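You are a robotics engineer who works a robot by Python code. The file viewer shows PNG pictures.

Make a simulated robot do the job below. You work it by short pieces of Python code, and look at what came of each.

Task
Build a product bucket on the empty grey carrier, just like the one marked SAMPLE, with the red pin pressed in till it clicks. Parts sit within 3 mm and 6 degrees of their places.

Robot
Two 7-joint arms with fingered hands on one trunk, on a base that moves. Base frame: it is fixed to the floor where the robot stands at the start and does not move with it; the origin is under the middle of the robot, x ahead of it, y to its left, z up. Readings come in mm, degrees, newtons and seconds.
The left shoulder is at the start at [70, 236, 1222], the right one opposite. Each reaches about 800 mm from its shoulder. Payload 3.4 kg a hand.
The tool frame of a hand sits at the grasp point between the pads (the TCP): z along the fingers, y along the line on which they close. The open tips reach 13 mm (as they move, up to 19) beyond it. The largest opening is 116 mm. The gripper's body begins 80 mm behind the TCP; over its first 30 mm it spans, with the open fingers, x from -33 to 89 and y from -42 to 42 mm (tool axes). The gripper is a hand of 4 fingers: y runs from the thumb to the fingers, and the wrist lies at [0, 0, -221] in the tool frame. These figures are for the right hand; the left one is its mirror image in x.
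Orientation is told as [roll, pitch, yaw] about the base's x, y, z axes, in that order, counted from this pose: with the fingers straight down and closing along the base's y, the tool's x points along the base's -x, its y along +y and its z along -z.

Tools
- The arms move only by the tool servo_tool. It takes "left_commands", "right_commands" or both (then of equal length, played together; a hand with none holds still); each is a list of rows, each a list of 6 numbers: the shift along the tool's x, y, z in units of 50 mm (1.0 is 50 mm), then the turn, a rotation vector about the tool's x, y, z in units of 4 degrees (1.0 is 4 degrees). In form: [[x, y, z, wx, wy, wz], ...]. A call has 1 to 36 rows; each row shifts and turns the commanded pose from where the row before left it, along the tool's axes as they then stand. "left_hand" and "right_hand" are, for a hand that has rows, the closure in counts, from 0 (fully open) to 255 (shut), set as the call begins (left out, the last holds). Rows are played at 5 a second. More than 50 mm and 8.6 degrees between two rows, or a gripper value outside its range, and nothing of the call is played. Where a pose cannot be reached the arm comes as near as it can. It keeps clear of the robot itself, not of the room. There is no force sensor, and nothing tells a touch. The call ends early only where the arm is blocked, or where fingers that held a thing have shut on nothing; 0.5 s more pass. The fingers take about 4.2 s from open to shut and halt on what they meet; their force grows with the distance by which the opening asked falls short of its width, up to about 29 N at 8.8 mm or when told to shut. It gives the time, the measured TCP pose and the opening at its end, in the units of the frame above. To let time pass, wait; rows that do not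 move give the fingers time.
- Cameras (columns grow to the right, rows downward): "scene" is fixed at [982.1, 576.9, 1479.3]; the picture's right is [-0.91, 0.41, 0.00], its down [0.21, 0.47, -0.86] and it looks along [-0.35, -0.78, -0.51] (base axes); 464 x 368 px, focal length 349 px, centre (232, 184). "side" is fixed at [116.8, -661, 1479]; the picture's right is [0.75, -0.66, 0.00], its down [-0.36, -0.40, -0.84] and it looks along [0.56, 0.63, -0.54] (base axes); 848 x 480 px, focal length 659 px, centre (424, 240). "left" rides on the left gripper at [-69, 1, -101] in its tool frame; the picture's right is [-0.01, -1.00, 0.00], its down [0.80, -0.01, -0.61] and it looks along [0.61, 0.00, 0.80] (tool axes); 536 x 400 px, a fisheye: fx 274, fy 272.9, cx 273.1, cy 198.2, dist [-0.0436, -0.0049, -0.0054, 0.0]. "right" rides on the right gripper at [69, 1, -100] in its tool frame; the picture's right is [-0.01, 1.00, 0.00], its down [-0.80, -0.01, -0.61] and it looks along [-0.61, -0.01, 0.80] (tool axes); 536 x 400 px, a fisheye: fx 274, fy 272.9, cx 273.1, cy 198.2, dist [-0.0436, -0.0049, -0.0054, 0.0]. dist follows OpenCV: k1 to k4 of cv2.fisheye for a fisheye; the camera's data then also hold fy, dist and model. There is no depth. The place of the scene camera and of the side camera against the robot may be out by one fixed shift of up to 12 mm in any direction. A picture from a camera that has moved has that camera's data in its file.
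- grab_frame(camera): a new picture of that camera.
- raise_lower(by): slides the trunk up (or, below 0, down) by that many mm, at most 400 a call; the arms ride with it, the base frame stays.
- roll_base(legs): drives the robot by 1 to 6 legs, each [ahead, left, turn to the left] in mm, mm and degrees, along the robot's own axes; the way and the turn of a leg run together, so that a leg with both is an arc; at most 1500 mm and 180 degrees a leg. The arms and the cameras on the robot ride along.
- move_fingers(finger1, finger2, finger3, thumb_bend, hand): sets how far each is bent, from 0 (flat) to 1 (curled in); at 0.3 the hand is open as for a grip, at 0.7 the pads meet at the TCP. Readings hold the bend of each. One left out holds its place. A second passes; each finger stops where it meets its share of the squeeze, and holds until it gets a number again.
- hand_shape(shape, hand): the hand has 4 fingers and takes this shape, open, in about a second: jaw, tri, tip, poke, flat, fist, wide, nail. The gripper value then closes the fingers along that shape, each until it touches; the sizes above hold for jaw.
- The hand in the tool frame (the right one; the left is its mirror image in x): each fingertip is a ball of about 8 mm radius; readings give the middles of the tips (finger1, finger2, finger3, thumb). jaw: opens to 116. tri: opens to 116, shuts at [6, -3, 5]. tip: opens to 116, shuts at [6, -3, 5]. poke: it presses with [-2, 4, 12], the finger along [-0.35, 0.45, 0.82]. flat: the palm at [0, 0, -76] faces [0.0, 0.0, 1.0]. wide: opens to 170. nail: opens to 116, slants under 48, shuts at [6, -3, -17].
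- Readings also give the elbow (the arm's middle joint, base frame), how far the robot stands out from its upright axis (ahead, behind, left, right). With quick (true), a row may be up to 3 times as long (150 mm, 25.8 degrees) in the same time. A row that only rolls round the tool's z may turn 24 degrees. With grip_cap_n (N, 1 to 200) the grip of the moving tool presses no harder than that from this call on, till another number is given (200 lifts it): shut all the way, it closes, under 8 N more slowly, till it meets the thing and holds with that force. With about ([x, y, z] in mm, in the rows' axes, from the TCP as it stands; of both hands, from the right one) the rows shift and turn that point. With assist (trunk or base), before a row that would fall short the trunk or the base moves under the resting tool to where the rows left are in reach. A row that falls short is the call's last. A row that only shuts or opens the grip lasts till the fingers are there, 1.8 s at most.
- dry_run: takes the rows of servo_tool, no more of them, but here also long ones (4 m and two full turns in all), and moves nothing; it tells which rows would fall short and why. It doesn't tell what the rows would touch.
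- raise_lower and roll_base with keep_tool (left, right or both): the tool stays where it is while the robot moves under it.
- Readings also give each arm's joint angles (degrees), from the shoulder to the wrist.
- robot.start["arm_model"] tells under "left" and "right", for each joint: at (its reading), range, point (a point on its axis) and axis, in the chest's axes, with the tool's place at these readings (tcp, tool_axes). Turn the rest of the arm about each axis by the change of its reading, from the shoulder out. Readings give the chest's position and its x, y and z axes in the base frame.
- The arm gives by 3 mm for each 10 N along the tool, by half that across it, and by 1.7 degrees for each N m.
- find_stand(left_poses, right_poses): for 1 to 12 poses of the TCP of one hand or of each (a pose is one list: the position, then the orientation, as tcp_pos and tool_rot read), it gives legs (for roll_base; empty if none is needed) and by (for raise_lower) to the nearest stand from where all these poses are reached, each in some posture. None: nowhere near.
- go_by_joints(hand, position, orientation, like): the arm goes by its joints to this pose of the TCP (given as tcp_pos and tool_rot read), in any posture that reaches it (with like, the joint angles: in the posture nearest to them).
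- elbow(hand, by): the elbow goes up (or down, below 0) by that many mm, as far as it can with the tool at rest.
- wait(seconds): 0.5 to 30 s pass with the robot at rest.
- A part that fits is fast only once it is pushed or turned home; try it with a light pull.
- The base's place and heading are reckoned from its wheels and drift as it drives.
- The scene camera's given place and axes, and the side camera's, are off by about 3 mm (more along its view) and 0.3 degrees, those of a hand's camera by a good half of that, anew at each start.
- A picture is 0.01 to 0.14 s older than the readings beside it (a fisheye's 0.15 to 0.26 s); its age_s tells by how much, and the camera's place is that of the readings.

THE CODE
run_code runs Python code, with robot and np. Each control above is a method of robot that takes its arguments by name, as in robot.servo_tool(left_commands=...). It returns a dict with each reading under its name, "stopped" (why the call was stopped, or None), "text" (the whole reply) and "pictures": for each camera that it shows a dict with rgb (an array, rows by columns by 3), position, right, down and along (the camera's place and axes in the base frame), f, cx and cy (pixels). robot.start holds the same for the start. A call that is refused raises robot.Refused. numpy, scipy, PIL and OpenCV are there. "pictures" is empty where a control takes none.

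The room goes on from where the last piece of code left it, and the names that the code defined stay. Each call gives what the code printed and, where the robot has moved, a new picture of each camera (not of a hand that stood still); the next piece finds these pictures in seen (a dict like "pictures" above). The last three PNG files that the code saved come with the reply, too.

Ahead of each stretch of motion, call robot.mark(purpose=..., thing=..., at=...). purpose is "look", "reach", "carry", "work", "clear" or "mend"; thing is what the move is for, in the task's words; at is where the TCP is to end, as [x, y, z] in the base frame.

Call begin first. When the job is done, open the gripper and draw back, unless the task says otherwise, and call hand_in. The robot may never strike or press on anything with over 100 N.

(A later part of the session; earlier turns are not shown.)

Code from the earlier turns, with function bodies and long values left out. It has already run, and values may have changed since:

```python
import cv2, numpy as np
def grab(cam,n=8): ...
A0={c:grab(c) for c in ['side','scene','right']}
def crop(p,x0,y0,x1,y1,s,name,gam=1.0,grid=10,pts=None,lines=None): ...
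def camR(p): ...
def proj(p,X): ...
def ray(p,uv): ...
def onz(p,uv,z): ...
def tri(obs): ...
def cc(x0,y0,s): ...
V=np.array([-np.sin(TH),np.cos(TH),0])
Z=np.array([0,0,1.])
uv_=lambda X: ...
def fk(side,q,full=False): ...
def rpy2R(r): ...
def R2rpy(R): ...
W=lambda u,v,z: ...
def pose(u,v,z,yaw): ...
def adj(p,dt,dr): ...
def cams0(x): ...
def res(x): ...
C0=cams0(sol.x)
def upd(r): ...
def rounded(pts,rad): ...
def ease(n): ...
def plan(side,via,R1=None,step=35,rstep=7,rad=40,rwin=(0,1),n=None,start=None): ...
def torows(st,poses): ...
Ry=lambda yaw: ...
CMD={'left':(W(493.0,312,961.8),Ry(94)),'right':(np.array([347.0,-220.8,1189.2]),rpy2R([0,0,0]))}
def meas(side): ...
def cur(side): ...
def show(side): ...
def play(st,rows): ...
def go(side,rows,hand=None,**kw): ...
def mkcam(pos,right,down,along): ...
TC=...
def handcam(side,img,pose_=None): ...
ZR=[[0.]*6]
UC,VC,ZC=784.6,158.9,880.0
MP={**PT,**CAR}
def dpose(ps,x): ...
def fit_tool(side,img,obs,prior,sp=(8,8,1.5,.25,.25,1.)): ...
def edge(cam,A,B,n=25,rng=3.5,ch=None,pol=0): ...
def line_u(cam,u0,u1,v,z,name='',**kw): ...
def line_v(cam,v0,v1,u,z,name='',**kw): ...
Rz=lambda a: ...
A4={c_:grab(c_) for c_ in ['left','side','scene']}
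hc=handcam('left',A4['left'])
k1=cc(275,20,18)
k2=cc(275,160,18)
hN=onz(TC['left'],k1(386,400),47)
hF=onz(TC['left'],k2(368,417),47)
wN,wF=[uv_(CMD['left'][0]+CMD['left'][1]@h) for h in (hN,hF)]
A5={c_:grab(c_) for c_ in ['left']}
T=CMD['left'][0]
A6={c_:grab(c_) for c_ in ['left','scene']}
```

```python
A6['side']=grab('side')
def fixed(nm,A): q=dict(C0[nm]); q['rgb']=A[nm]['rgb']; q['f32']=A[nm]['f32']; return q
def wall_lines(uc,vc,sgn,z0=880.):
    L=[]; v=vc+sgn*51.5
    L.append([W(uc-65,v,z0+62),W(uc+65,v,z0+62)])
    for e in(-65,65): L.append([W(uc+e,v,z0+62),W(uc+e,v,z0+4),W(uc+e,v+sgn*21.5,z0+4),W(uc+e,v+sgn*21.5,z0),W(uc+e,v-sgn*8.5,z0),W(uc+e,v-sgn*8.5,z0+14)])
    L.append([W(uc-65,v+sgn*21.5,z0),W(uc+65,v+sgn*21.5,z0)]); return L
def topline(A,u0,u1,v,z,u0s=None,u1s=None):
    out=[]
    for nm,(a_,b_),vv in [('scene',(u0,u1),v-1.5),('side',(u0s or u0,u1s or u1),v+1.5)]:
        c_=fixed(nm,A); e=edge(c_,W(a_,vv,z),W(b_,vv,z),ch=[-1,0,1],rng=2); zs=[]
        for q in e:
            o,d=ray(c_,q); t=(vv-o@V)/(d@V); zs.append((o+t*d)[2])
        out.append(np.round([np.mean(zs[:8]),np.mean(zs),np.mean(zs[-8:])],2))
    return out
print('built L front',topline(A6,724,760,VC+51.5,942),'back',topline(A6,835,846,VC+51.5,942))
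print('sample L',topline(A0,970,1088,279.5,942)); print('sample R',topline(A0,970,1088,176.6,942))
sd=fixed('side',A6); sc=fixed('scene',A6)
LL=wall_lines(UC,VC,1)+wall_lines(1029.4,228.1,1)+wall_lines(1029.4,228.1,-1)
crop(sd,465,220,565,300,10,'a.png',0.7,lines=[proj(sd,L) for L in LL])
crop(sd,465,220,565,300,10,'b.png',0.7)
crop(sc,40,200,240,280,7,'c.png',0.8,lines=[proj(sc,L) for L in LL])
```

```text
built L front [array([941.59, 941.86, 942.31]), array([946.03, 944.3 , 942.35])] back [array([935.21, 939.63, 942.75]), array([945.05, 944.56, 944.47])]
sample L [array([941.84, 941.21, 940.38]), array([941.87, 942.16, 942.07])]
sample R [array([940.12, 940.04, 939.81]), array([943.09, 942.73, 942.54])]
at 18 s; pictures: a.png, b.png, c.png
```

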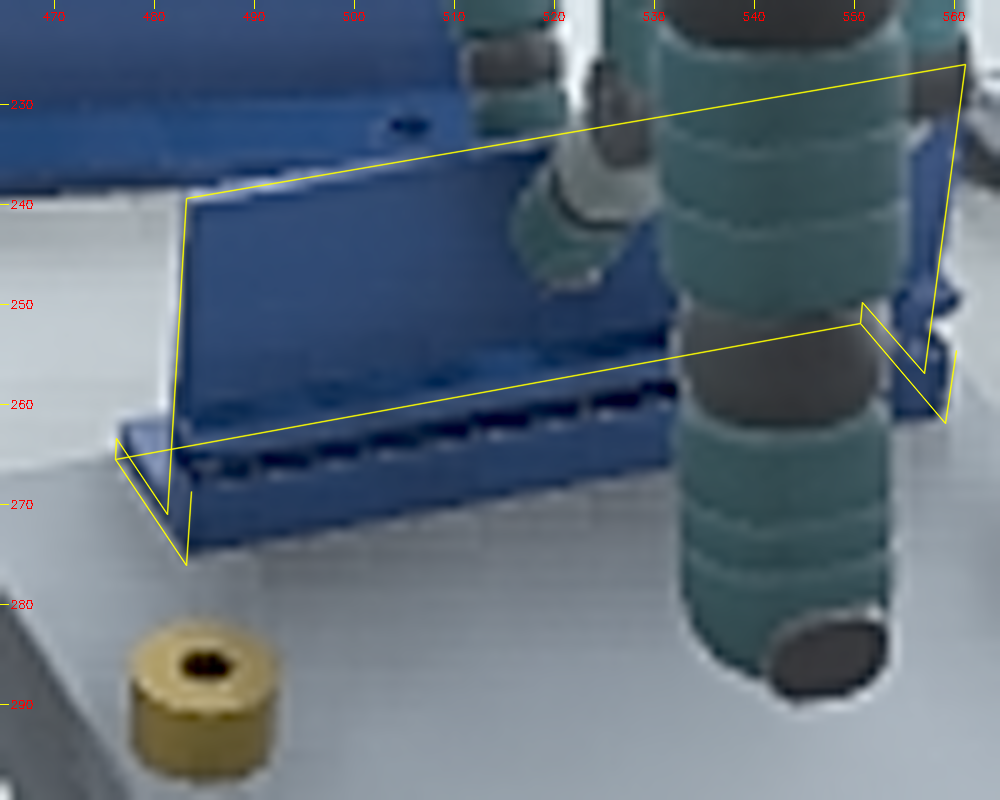

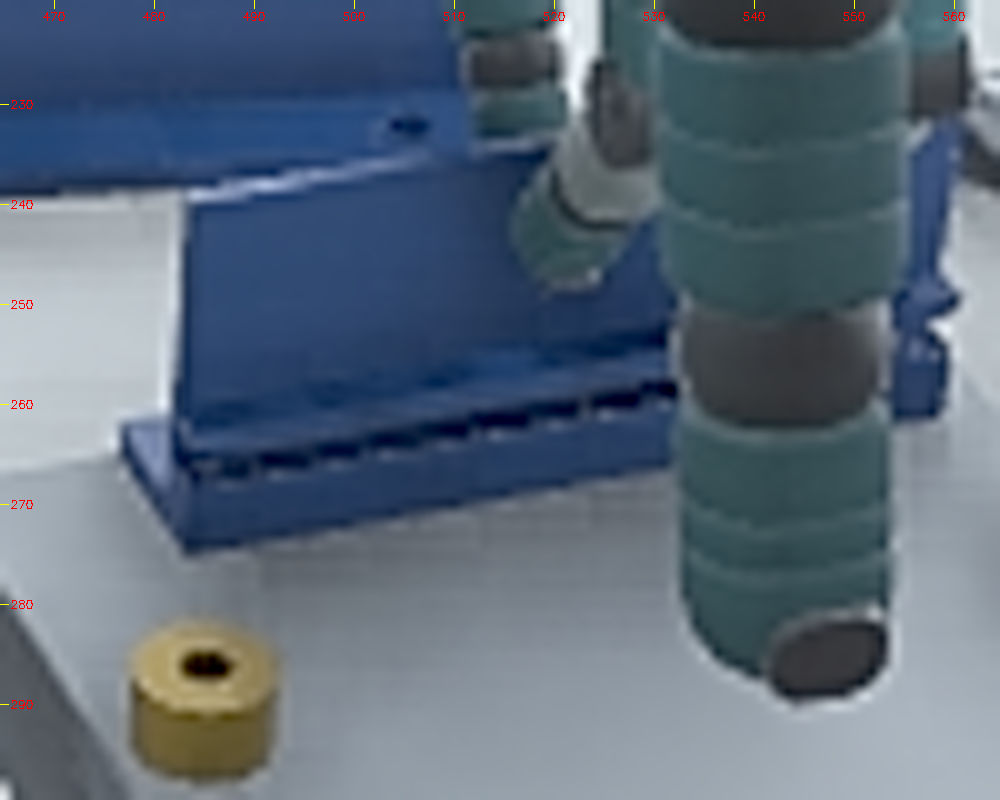

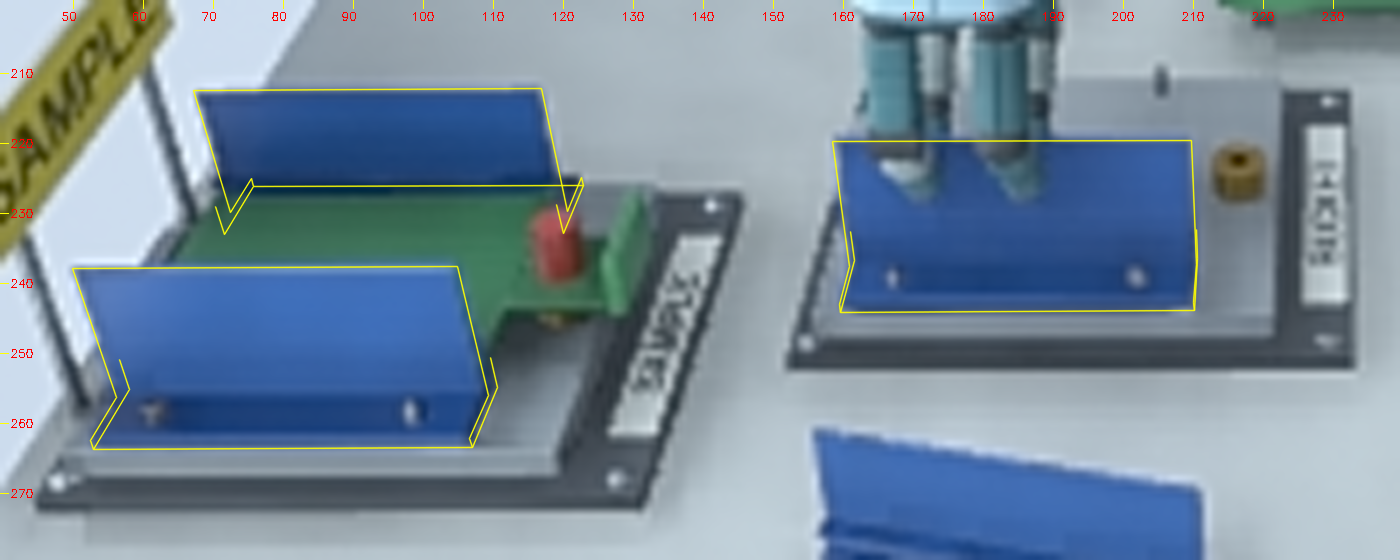

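```python
hc=handcam('left',A6['left'],(CMD['left'][0]+4*Z,CMD['left'][1])); k1=cc(395,10,5)
h1,h2=[uv_(onz(hc,k1(*q),866.5)) for q in [(342,190),(163,691)]]; ang=np.degrees(np.arctan2(*(h2-h1)[1::-1])); print(h1,h2,ang,np.linalg.norm(h2-h1))
robot.mark(purpose='clear',thing='blue side wall on the left dowels',at=[float(x) for x in W(793,216,975)])
go('left',torows(CMD['left'],[(CMD['left'][0]+Z*z,CMD['left'][1]) for z in (1.5,3,3.5)]),hand=175)
robot.mark(purpose='reach',thing='second blue side wall',at=[float(x) for x in W(781,355,914)])
p=CMD['left'][0]
go('left',plan('left',[p+Z*50,W(785.6,348.3,984),W(785.6,348.3,955)],Ry(180-12.1-1.5),rad=35,rwin=(.2,.9)))
A7={c_:grab(c_) for c_ in ['left','side','scene']}; CM7=dict(CMD)
hc=handcam('left',A7['left']); pp=proj(hc,[MP[k] for k in MP])
crop(A7['left'],215,0,325,240,5,'a.png',0.7,grid=20,pts=pp)
crop(A7['left'],20,0,200,220,5,'b.png',0.7,grid=20,pts=pp)
```

```text
[726.389 346.322 866.5  ] [812.597 327.54  866.5  ] -12.291045250853829 88.23063053313778
left t 18.8 None meas [792.277 215.714 936.   ] [-0.2, 0.0, 154.1] cmd [798.347 208.842 934.134] [  0.065   0.081 153.682] w 36.4 
   q [85.2, 28.6, -94.4, 79.4, -93.2, 82.7, 138.8] tips [[-19.3, 25.9, 3.9], [19.3, 27.1, 5.0], [18.9, -26.7, 3.9], [-19.1, -25.4, 4.9]] chest [270.5, -30.0, 1222.2]
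left t 21.6 None meas [779.181 354.46  955.2  ] [-0.2, -0.2, 143.0] cmd [785.6 348.3 955. ] [  0.    0.  142.3] w 36.8 
   q [86.3, 50.3, -92.4, 88.2, -92.4, 84.8, 114.6] tips [[-18.8, 27.3, 4.8], [19.3, 27.1, 5.0], [19.0, -26.6, 3.8], [-19.1, -25.4, 4.9]] chest [270.8, -30.3, 1222.3]
at 22 s; pictures: scene, left, side, a.png, b.png
```

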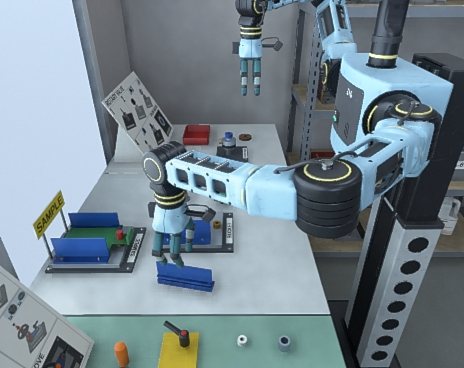

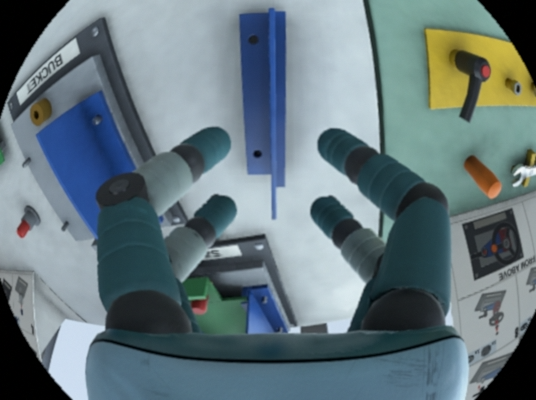

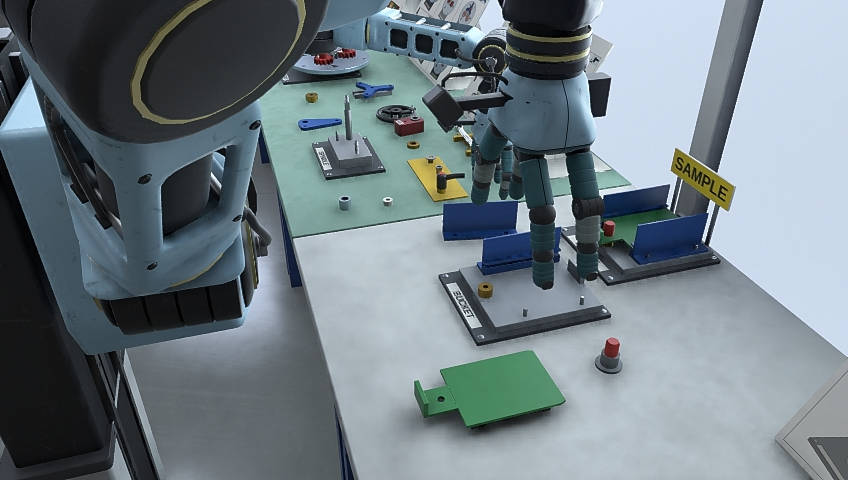

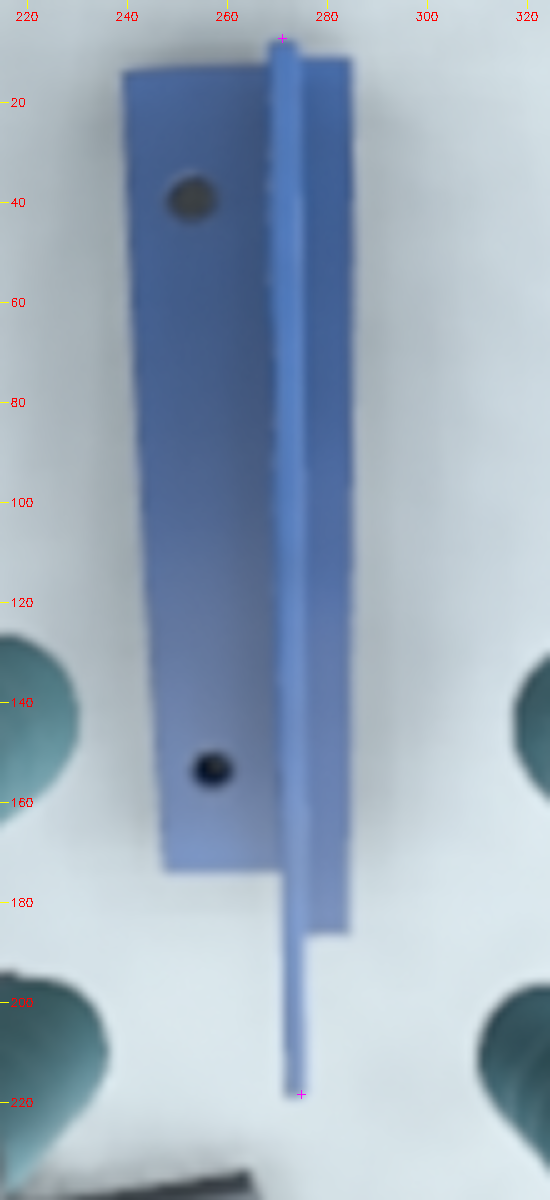

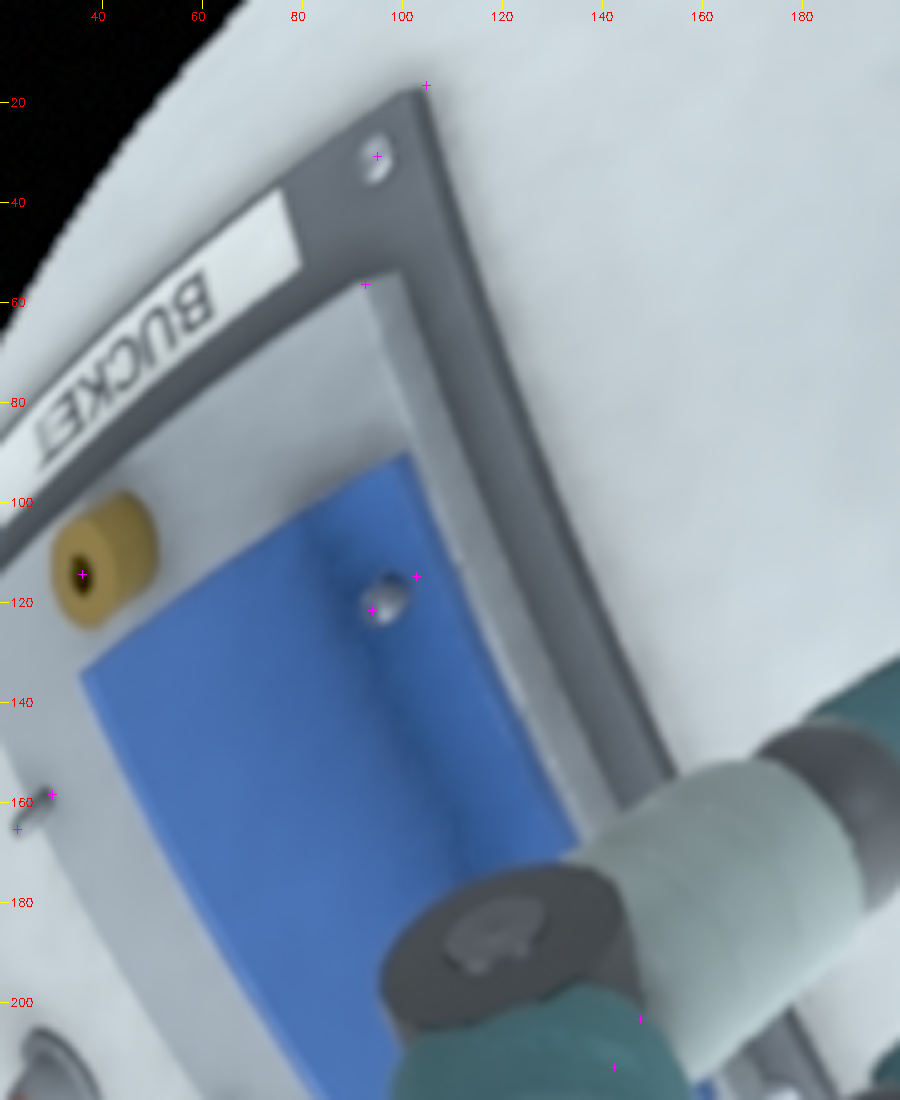

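```python
go('left',plan('left',[W(785.6,348.3,913.5)],step=20))
go('left',ZR,hand=255)
def findhole(img,c0,rad=9):
    f=img['f32']; b=f[:,:,2]-f[:,:,0]; c0=np.array(c0,float)
    yy,xx=np.mgrid[:400,:536]
    for it in range(4):
        d=np.hypot(xx-c0[0],yy-c0[1]); bg=np.median(b[(d>rad-1)&(d<rad+1)]); w=np.clip(bg*.75-b,0,bg*.4)*(d<rad)
        c0=np.array([(w*xx).sum(),(w*yy).sum()])/w.sum()
    return c0
A8={'left':grab('left',4)}
qN,qF=findhole(A8['left'],(247,42),11),findhole(A8['left'],(255,182),8)
hN,hF=onz(TC['left'],qN,47),onz(TC['left'],qF,47); print(qN,qF,hN,hF,np.linalg.norm(hN-hF))
crop(A8['left'],210,0,310,290,4,'a.png',0.7,grid=20,pts=[qN,qF])
if abs(np.linalg.norm(hN-hF)-90)<2:
    d=uv_(CMD['left'][1]@(hF-hN)); R1=Rz(-np.degrees(np.arctan2(d[1],d[0]))-.15-.3)@CMD['left'][1]
    T1=W(UC+.3,VC-64.6,902.5)-R1@(hN+hF)/2
    robot.mark(purpose='carry',thing='second blue side wall, onto the right dowels of the carrier',at=[float(x) for x in T1+W(-5.5,6.5,-15)])
    p=CMD['left'][0]
    rows=plan('left',[np.r_[p[:2],1015],np.r_[T1[:2],1015],T1],R1,rad=45,rwin=(.12,.7),step=32)
    dr=robot.dry_run(left_commands=rows); print(len(rows),dr['text'])
    if 'every row is in reach' in dr['text']:
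        go('left',rows)
        A9={c_:grab(c_) for c_ in ['left']}; CM9=dict(CMD)
        hc=handcam('left',A9['left']); pp=proj(hc,[MP[k] for k in MP])
        crop(A9['left'],200,0,460,230,5,'b.png',0.7,grid=20,pts=pp)
        crop(A9['left'],215,20,275,65,18,'c.png',0.8,grid=5)
```

```text
left t 22.8 None meas [778.412 353.24  914.1  ] [-0.2, -0.2, 143.0] cmd [785.6 348.3 913.5] [  0.    0.  142.3] w 36.8 
   q [82.1, 49.1, -93.8, 86.2, -94.8, 80.1, 114.3] tips [[-18.8, 27.3, 4.8], [19.3, 27.1, 5.0], [19.0, -26.6, 3.8], [-19.1, -25.4, 4.9]] chest [270.9, -30.3, 1222.3]
left t 24.9 None meas [778.544 353.189 913.7  ] [-0.2, -0.2, 143.0] cmd [785.6 348.3 913.5] [  0.    0.  142.3] w 2.0 
   q [82.1, 49.1, -93.8, 86.3, -94.8, 80.0, 114.3] tips [[-19.3, 6.3, 3.3], [18.8, 3.0, 2.9], [18.7, -8.8, 3.4], [-18.9, -6.6, 3.4]] chest [271.0, -30.3, 1222.2]
[245.545  45.162] [259.276 184.543] [-56.881  15.2    47.   ] [32.774  8.937 47.   ] 89.872870442814
14 every row is in reach
left fingertips at the last pose, as now bent (base frame): [[750.0, -219.0, 946.0], [785.0, -234.0, 947.0], [791.0, -223.0, 947.0], [756.0, -208.0, 947.0]]
left t 28.7 None meas [793.95  111.076 950.6  ] [-0.3, 0.0, 152.0] cmd [797.853 105.398 949.5  ] [  0.      0.    151.454] w 1.9 
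   q [85.9, 10.5, -92.9, 67.0, -92.6, 85.1, 142.3] tips [[-19.3, 6.3, 3.3], [18.8, 3.0, 2.9], [18.7, -8.8, 3.4], [-18.9, -6.6, 3.4]] chest [271.7, -29.9, 1220.5]
at 29 s; pictures: scene, left, side, a.png, b.png, c.png
```

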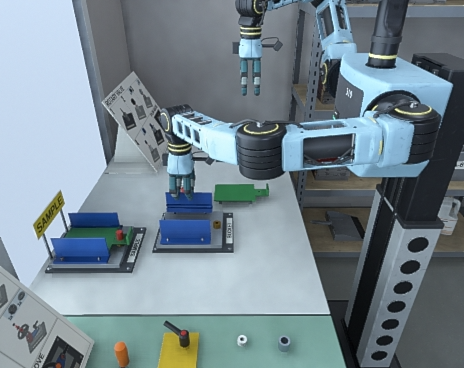

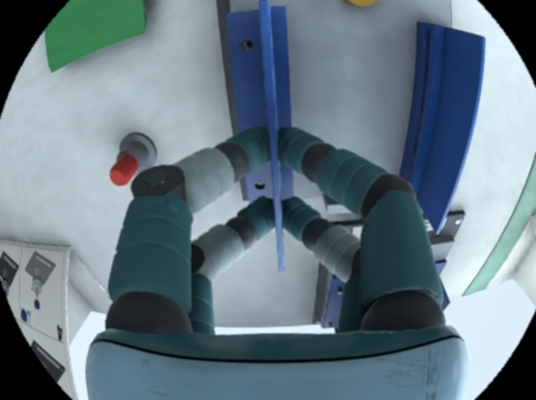

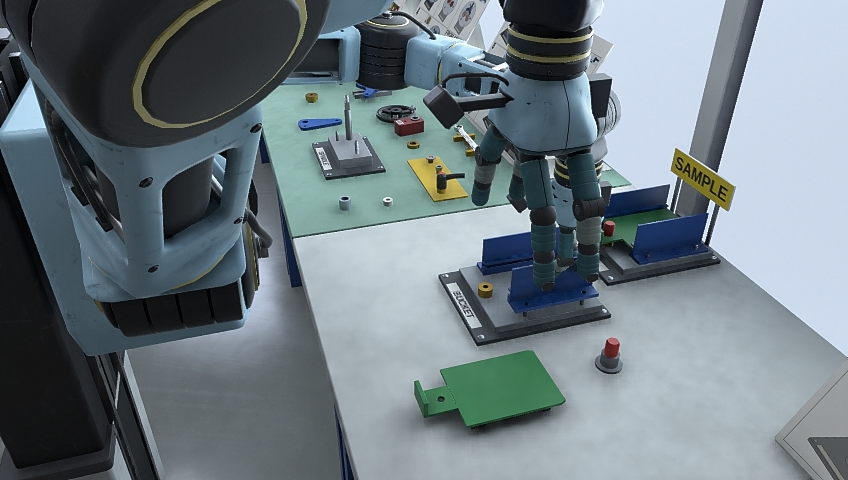

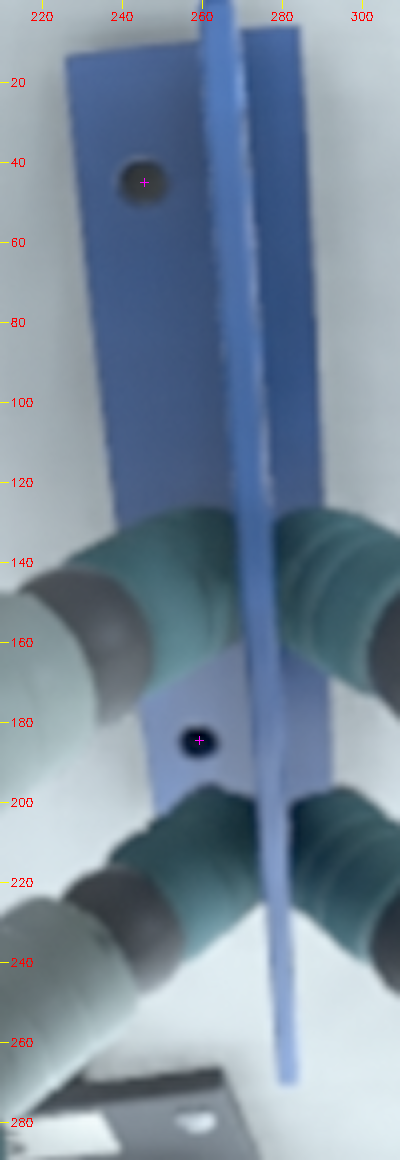

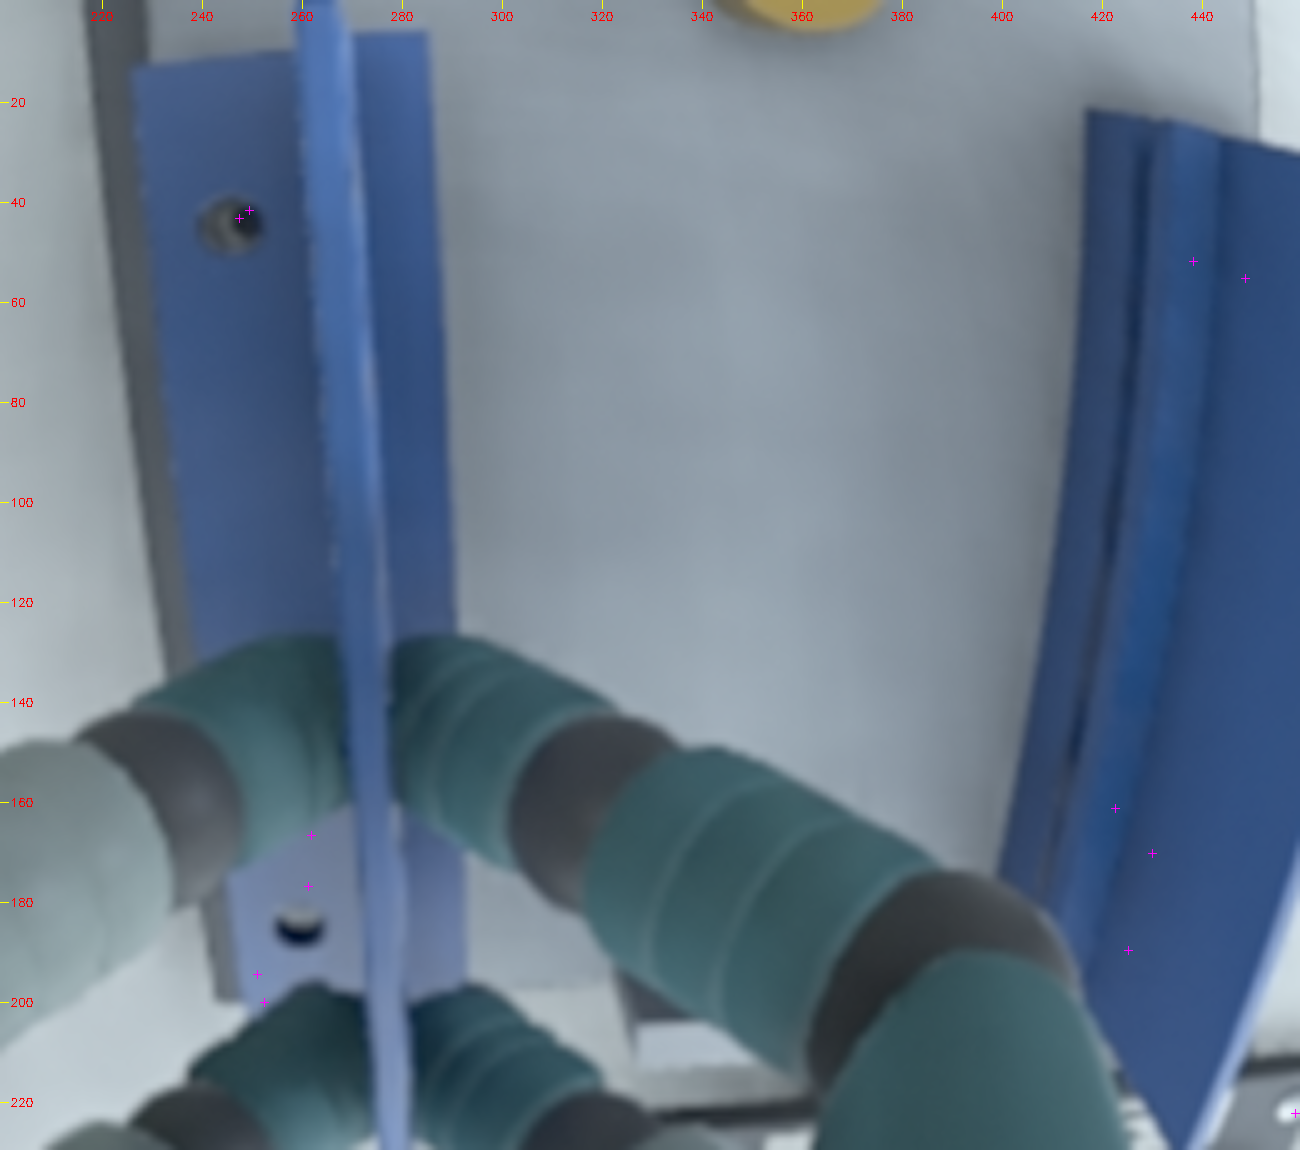

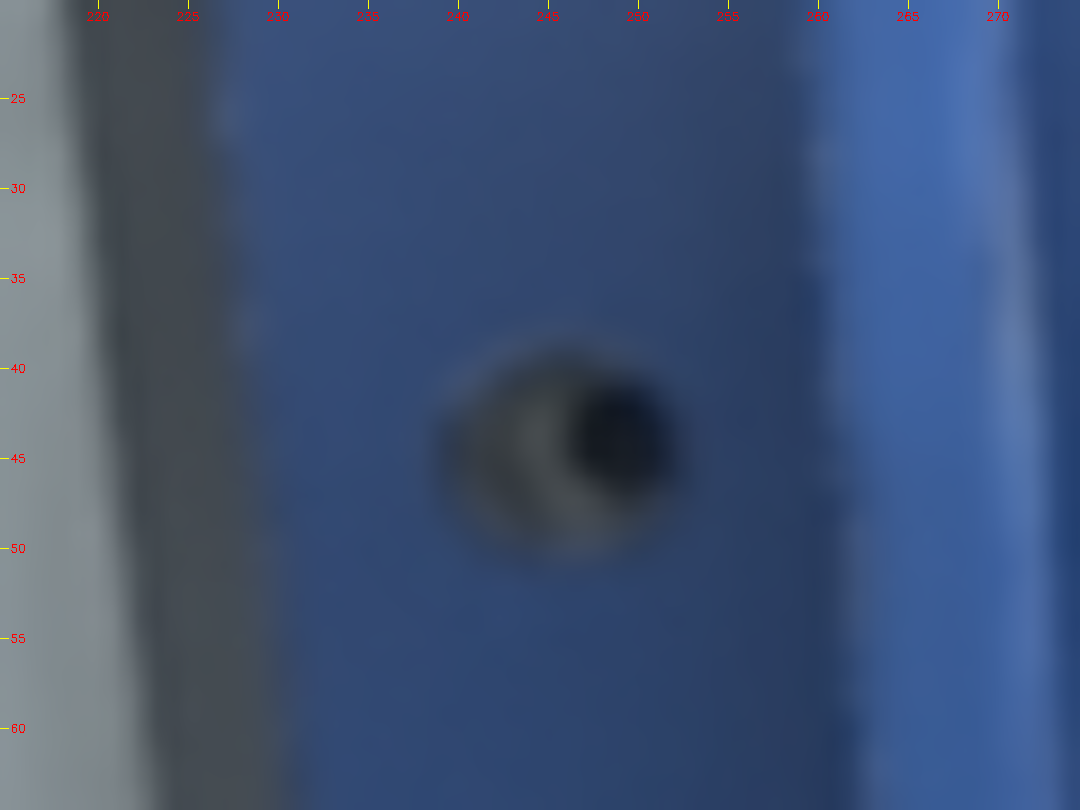

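```python
hc=handcam('left',A9['left'])
line_u(hc,720,805,VC-84,867.5,'base right',ch=[1,0,0],rng=2.5,pol=-1)
line_u(hc,845,862,VC-84,867.5,'base right far',ch=[1,0,0],rng=2.5,pol=-1,n=8)
qN,qF=findhole(A9['left'],(246,45),10),findhole(A9['left'],(259.7,184.5),8); print(qN,qF)
qN=cc(215,20,18)(560,452)
hN,hF=onz(TC['left'],qN,47),onz(TC['left'],qF,47)
wN,wF=[uv_(CMD['left'][0]+CMD['left'][1]@h) for h in (hN,hF)]; print(wN,wF,np.degrees(np.arctan2(*(wF-wN)[1::-1])))
print('dowel',uv_(onz(hc,(249.7,43.9),892.5)))
line_u(hc,724,800,wN[1]-9.3,wN[2],'flange',ch=[-1,0,1],rng=2)
line_u(hc,724,785,wN[1]+21,wN[2]+20,'lip',rng=2)
line_u(hc,826,845,wN[1]+21,wN[2]+20,'lip far',rng=2)
line_u(hc,724,830,VC+43,881,'wall1 foot',rng=3,ch=[1,0,0]);
```

```text
base right v-VC at mid -84.16  angle -0.12  rms 0.05
base right far v-VC at mid -84.31  angle -1.37  rms 0.83
[245.781  44.761] [259.596 184.583]
[739.671  94.729 902.5  ] [829.882  94.153 902.5  ] -0.365400637816969
dowel [740.189  96.016 892.5  ]
flange v-VC at mid -73.28  angle -0.50  rms 0.28
lip v-VC at mid -43.45  angle -0.41  rms 0.13
lip far v-VC at mid -43.70  angle -3.67  rms 0.87
wall1 foot v-VC at mid 43.69  angle -0.62  rms 0.04
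at 29 s; pictures: none, as the robot has not moved
```

```python
R1=Rz(.28)@CMD['left'][1]; T=W(740.15,96.0,902.5)-R1@hN
go('left',plan('left',[T-Z*2,T-Z*10],R1,step=3.5,rad=1,rwin=(0,.25)))
A10={c_:grab(c_) for c_ in ['left']}
crop(A10['left'],210,0,310,290,4,'a.png',0.7,grid=20)
```

```text
left t 30.0 None meas [794.108 112.68  941.9  ] [-0.3, 0.1, 152.5] cmd [798.279 106.953 939.5  ] [  0.      0.    151.734] w 1.9 
   q [85.0, 10.8, -93.4, 67.0, -93.2, 84.2, 142.6] tips [[-19.3, 6.3, 3.3], [18.8, 3.0, 2.9], [18.7, -8.8, 3.4], [-18.9, -6.6, 3.4]] chest [271.6, -30.0, 1220.5]
at 30 s; pictures: scene, left, side, a.png
```

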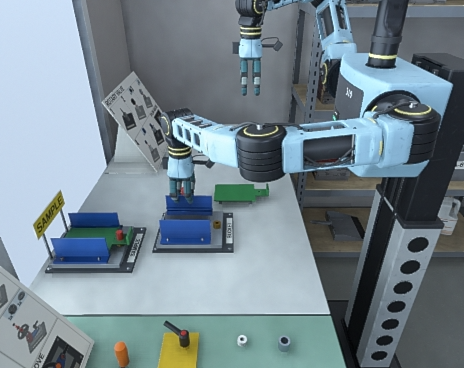

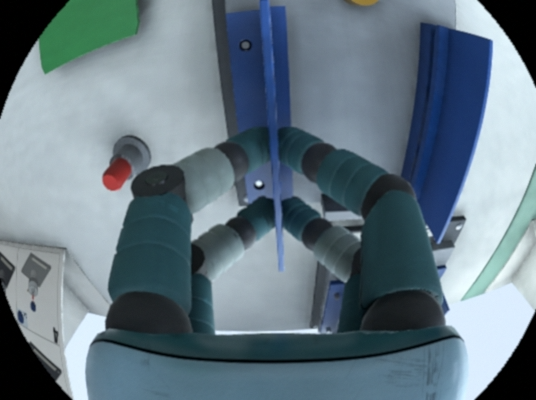

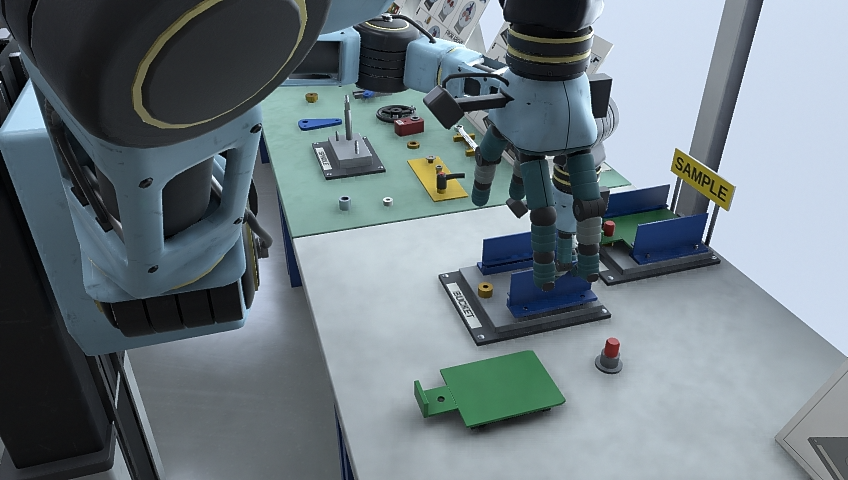

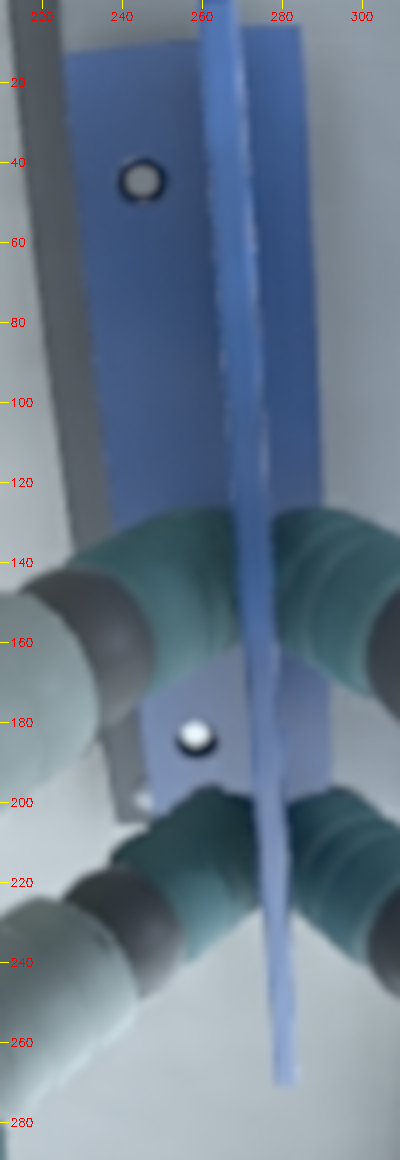

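```python
T=CMD['left'][0]
go('left',plan('left',[T-Z*8.5],step=4.5))
A11={'left':grab('left',4)}
crop(A11['left'],210,0,310,290,4,'a.png',0.7,grid=20)
f=A11['left']['f32'][176:194,250:268].sum(2); yy,xx=np.nonzero(f>f.max()-70); print('far dowel top',xx.mean()+250,yy.mean()+176)
if yy.mean()+176>186.5:
    robot.mark(purpose='clear',thing='second blue side wall',at=[float(x) for x in W(764,386,1026)])
    go('left',torows(CMD['left'],[(CMD['left'][0]+Z*z,CMD['left'][1]) for z in (1.5,2.5,3)]),hand=175)
    p=CMD['left'][0]
    go('left',plan('left',[p+Z*80,W(770,380,1025)],Ry(70),rad=50,rwin=(.15,1),rstep=8.4,step=40),hand=0)
    A12={c_:grab(c_) for c_ in ['left','right','side','scene']}; CM12=dict(CMD)
    hc=handcam('left',A12['left']); pp=proj(hc,[MP[k] for k in MP])
    crop(A12['left'],170,190,400,340,5,'b.png',0.7,grid=20,pts=pp)
    hc=handcam('right',A12['right']); pp=proj(hc,[MP[k] for k in MP])
    crop(A12['right'],300,20,500,210,6,'c.png',0.7,grid=20,pts=pp)
```

```text
left t 30.8 None meas [794.137 113.351 931.8  ] [-0.3, 0.0, 152.5] cmd [798.279 106.953 931.   ] [  0.      0.    151.734] w 2.0 
   q [84.3, 10.5, -93.7, 66.3, -93.5, 83.5, 142.2] tips [[-19.3, 6.3, 3.3], [18.8, 3.0, 2.9], [18.7, -8.8, 3.4], [-18.9, -6.6, 3.4]] chest [271.5, -29.9, 1220.6]
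far dowel top 257.61538461538464 189.6153846153846
left t 31.8 None meas [793.63  113.014 935.   ] [-0.4, -0.1, 152.5] cmd [798.279 106.953 934.   ] [  0.      0.    151.734] w 37.9 
   q [84.5, 10.6, -93.7, 66.5, -93.4, 83.7, 142.3] tips [[-19.4, 25.9, 4.7], [19.0, 25.5, 5.3], [19.0, -27.8, 3.8], [-18.2, -25.8, 3.9]] chest [271.5, -29.8, 1220.5]
left t 36.5 None meas [ 763.076  384.831 1025.4  ] [0.3, -0.2, 46.5] cmd [ 770.  380. 1025.] [ 0.   0.  45.9] w 115.5 
   q [91.8, 56.5, -88.1, 92.1, -89.0, 93.7, 15.5] tips [[-18.6, 65.8, 4.9], [18.8, 65.7, 4.9], [19.0, -65.8, 3.9], [-19.2, -66.0, 4.9]] chest [271.7, -27.7, 1223.5]
at 37 s; pictures: scene, left, side, a.png, b.png, c.png
```

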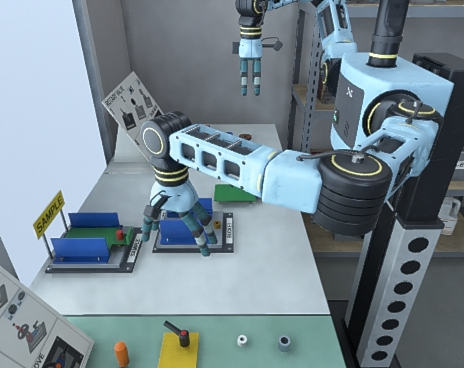

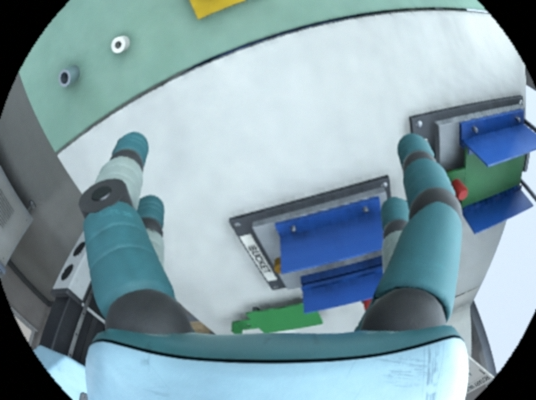

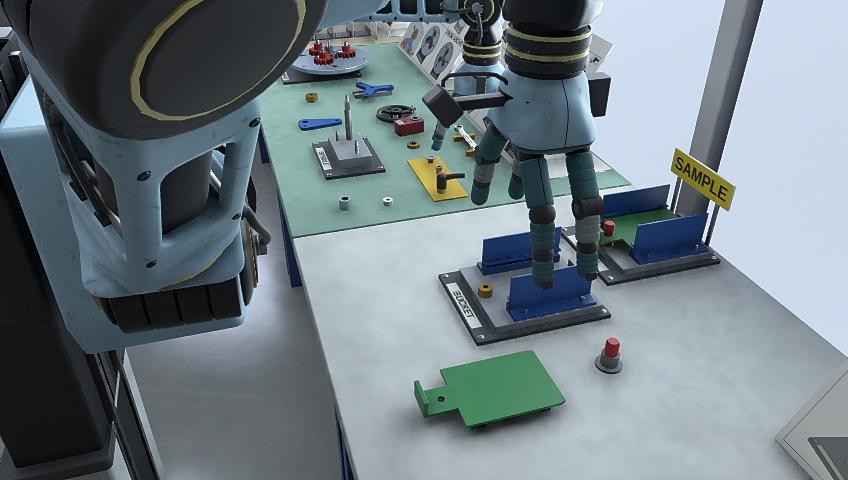

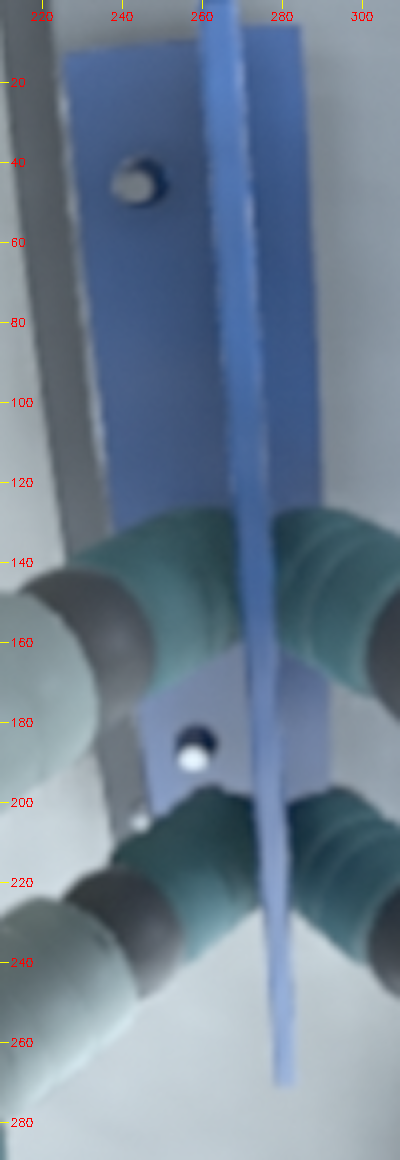

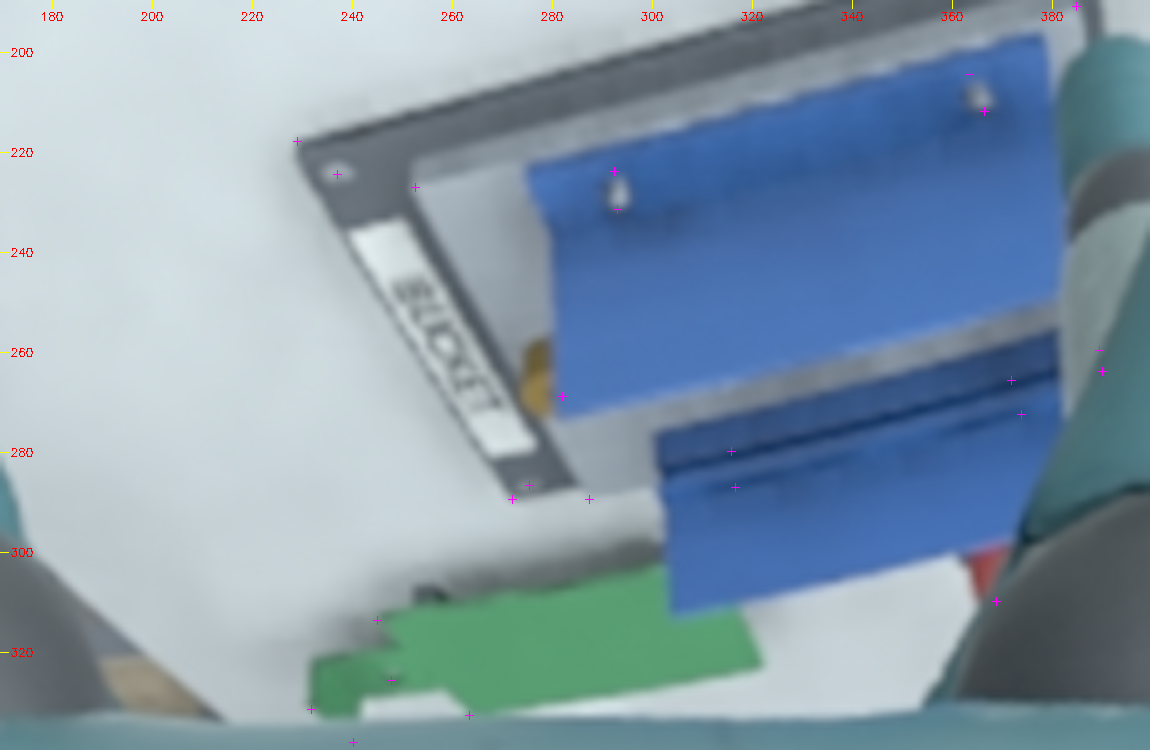

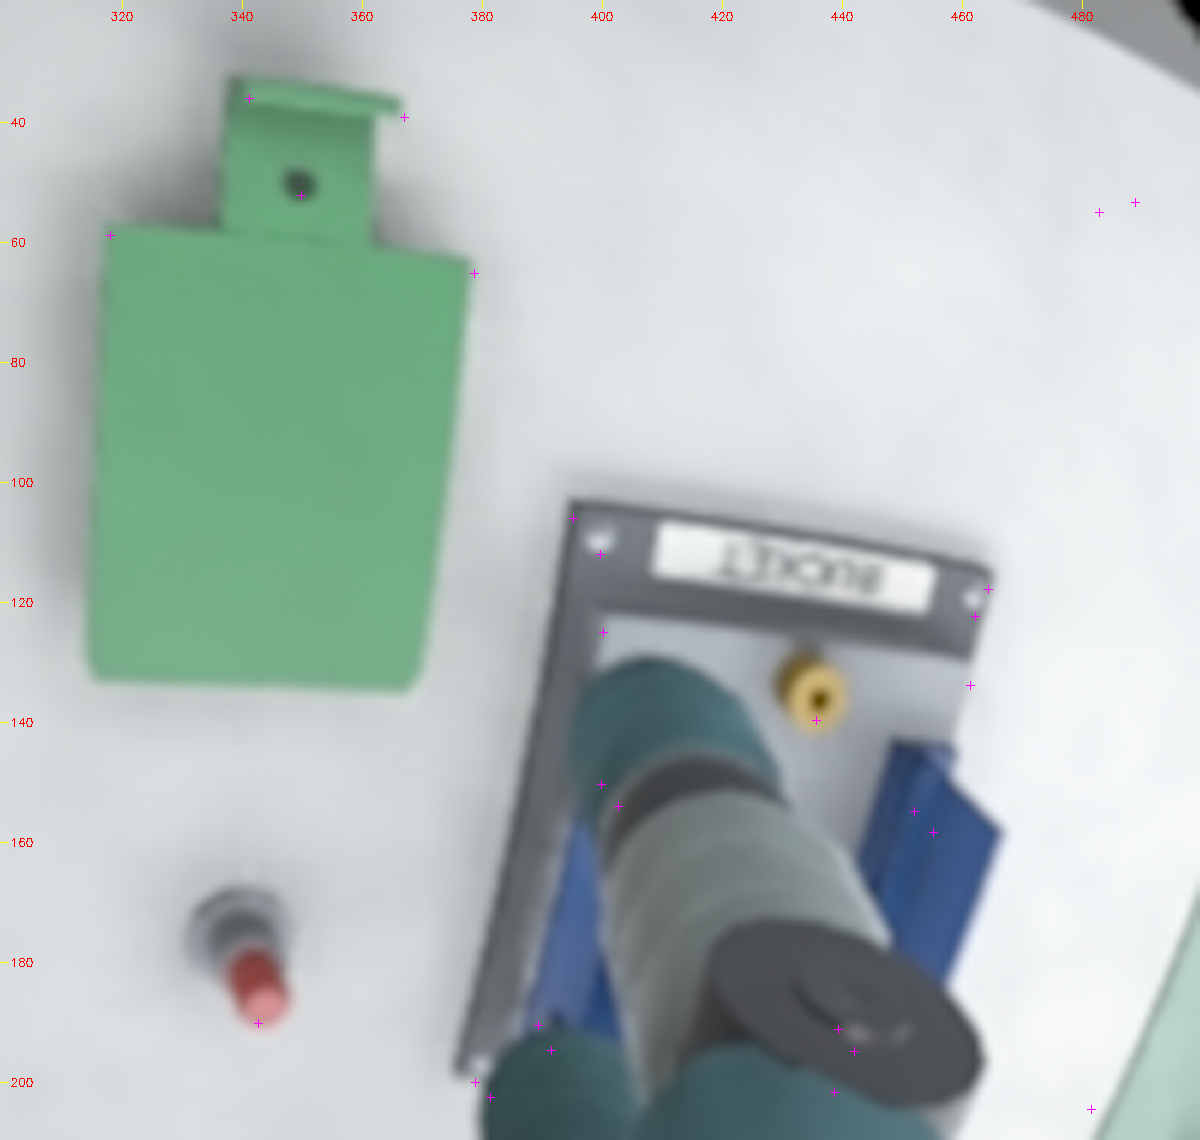

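```python
sd=fixed('side',A12)
LL=wall_lines(UC,VC,1)+wall_lines(UC,VC,-1)
crop(sd,465,220,615,330,9,'a.png',0.7,pts=proj(sd,[q for L in LL for q in L]))
crop(A12['left'],225,165,405,320,7,'b.png',0.7)
crop(A12['left'],400,85,536,240,7,'c.png',0.7)
```

```text
at 37 s; pictures: a.png, b.png, c.png
```

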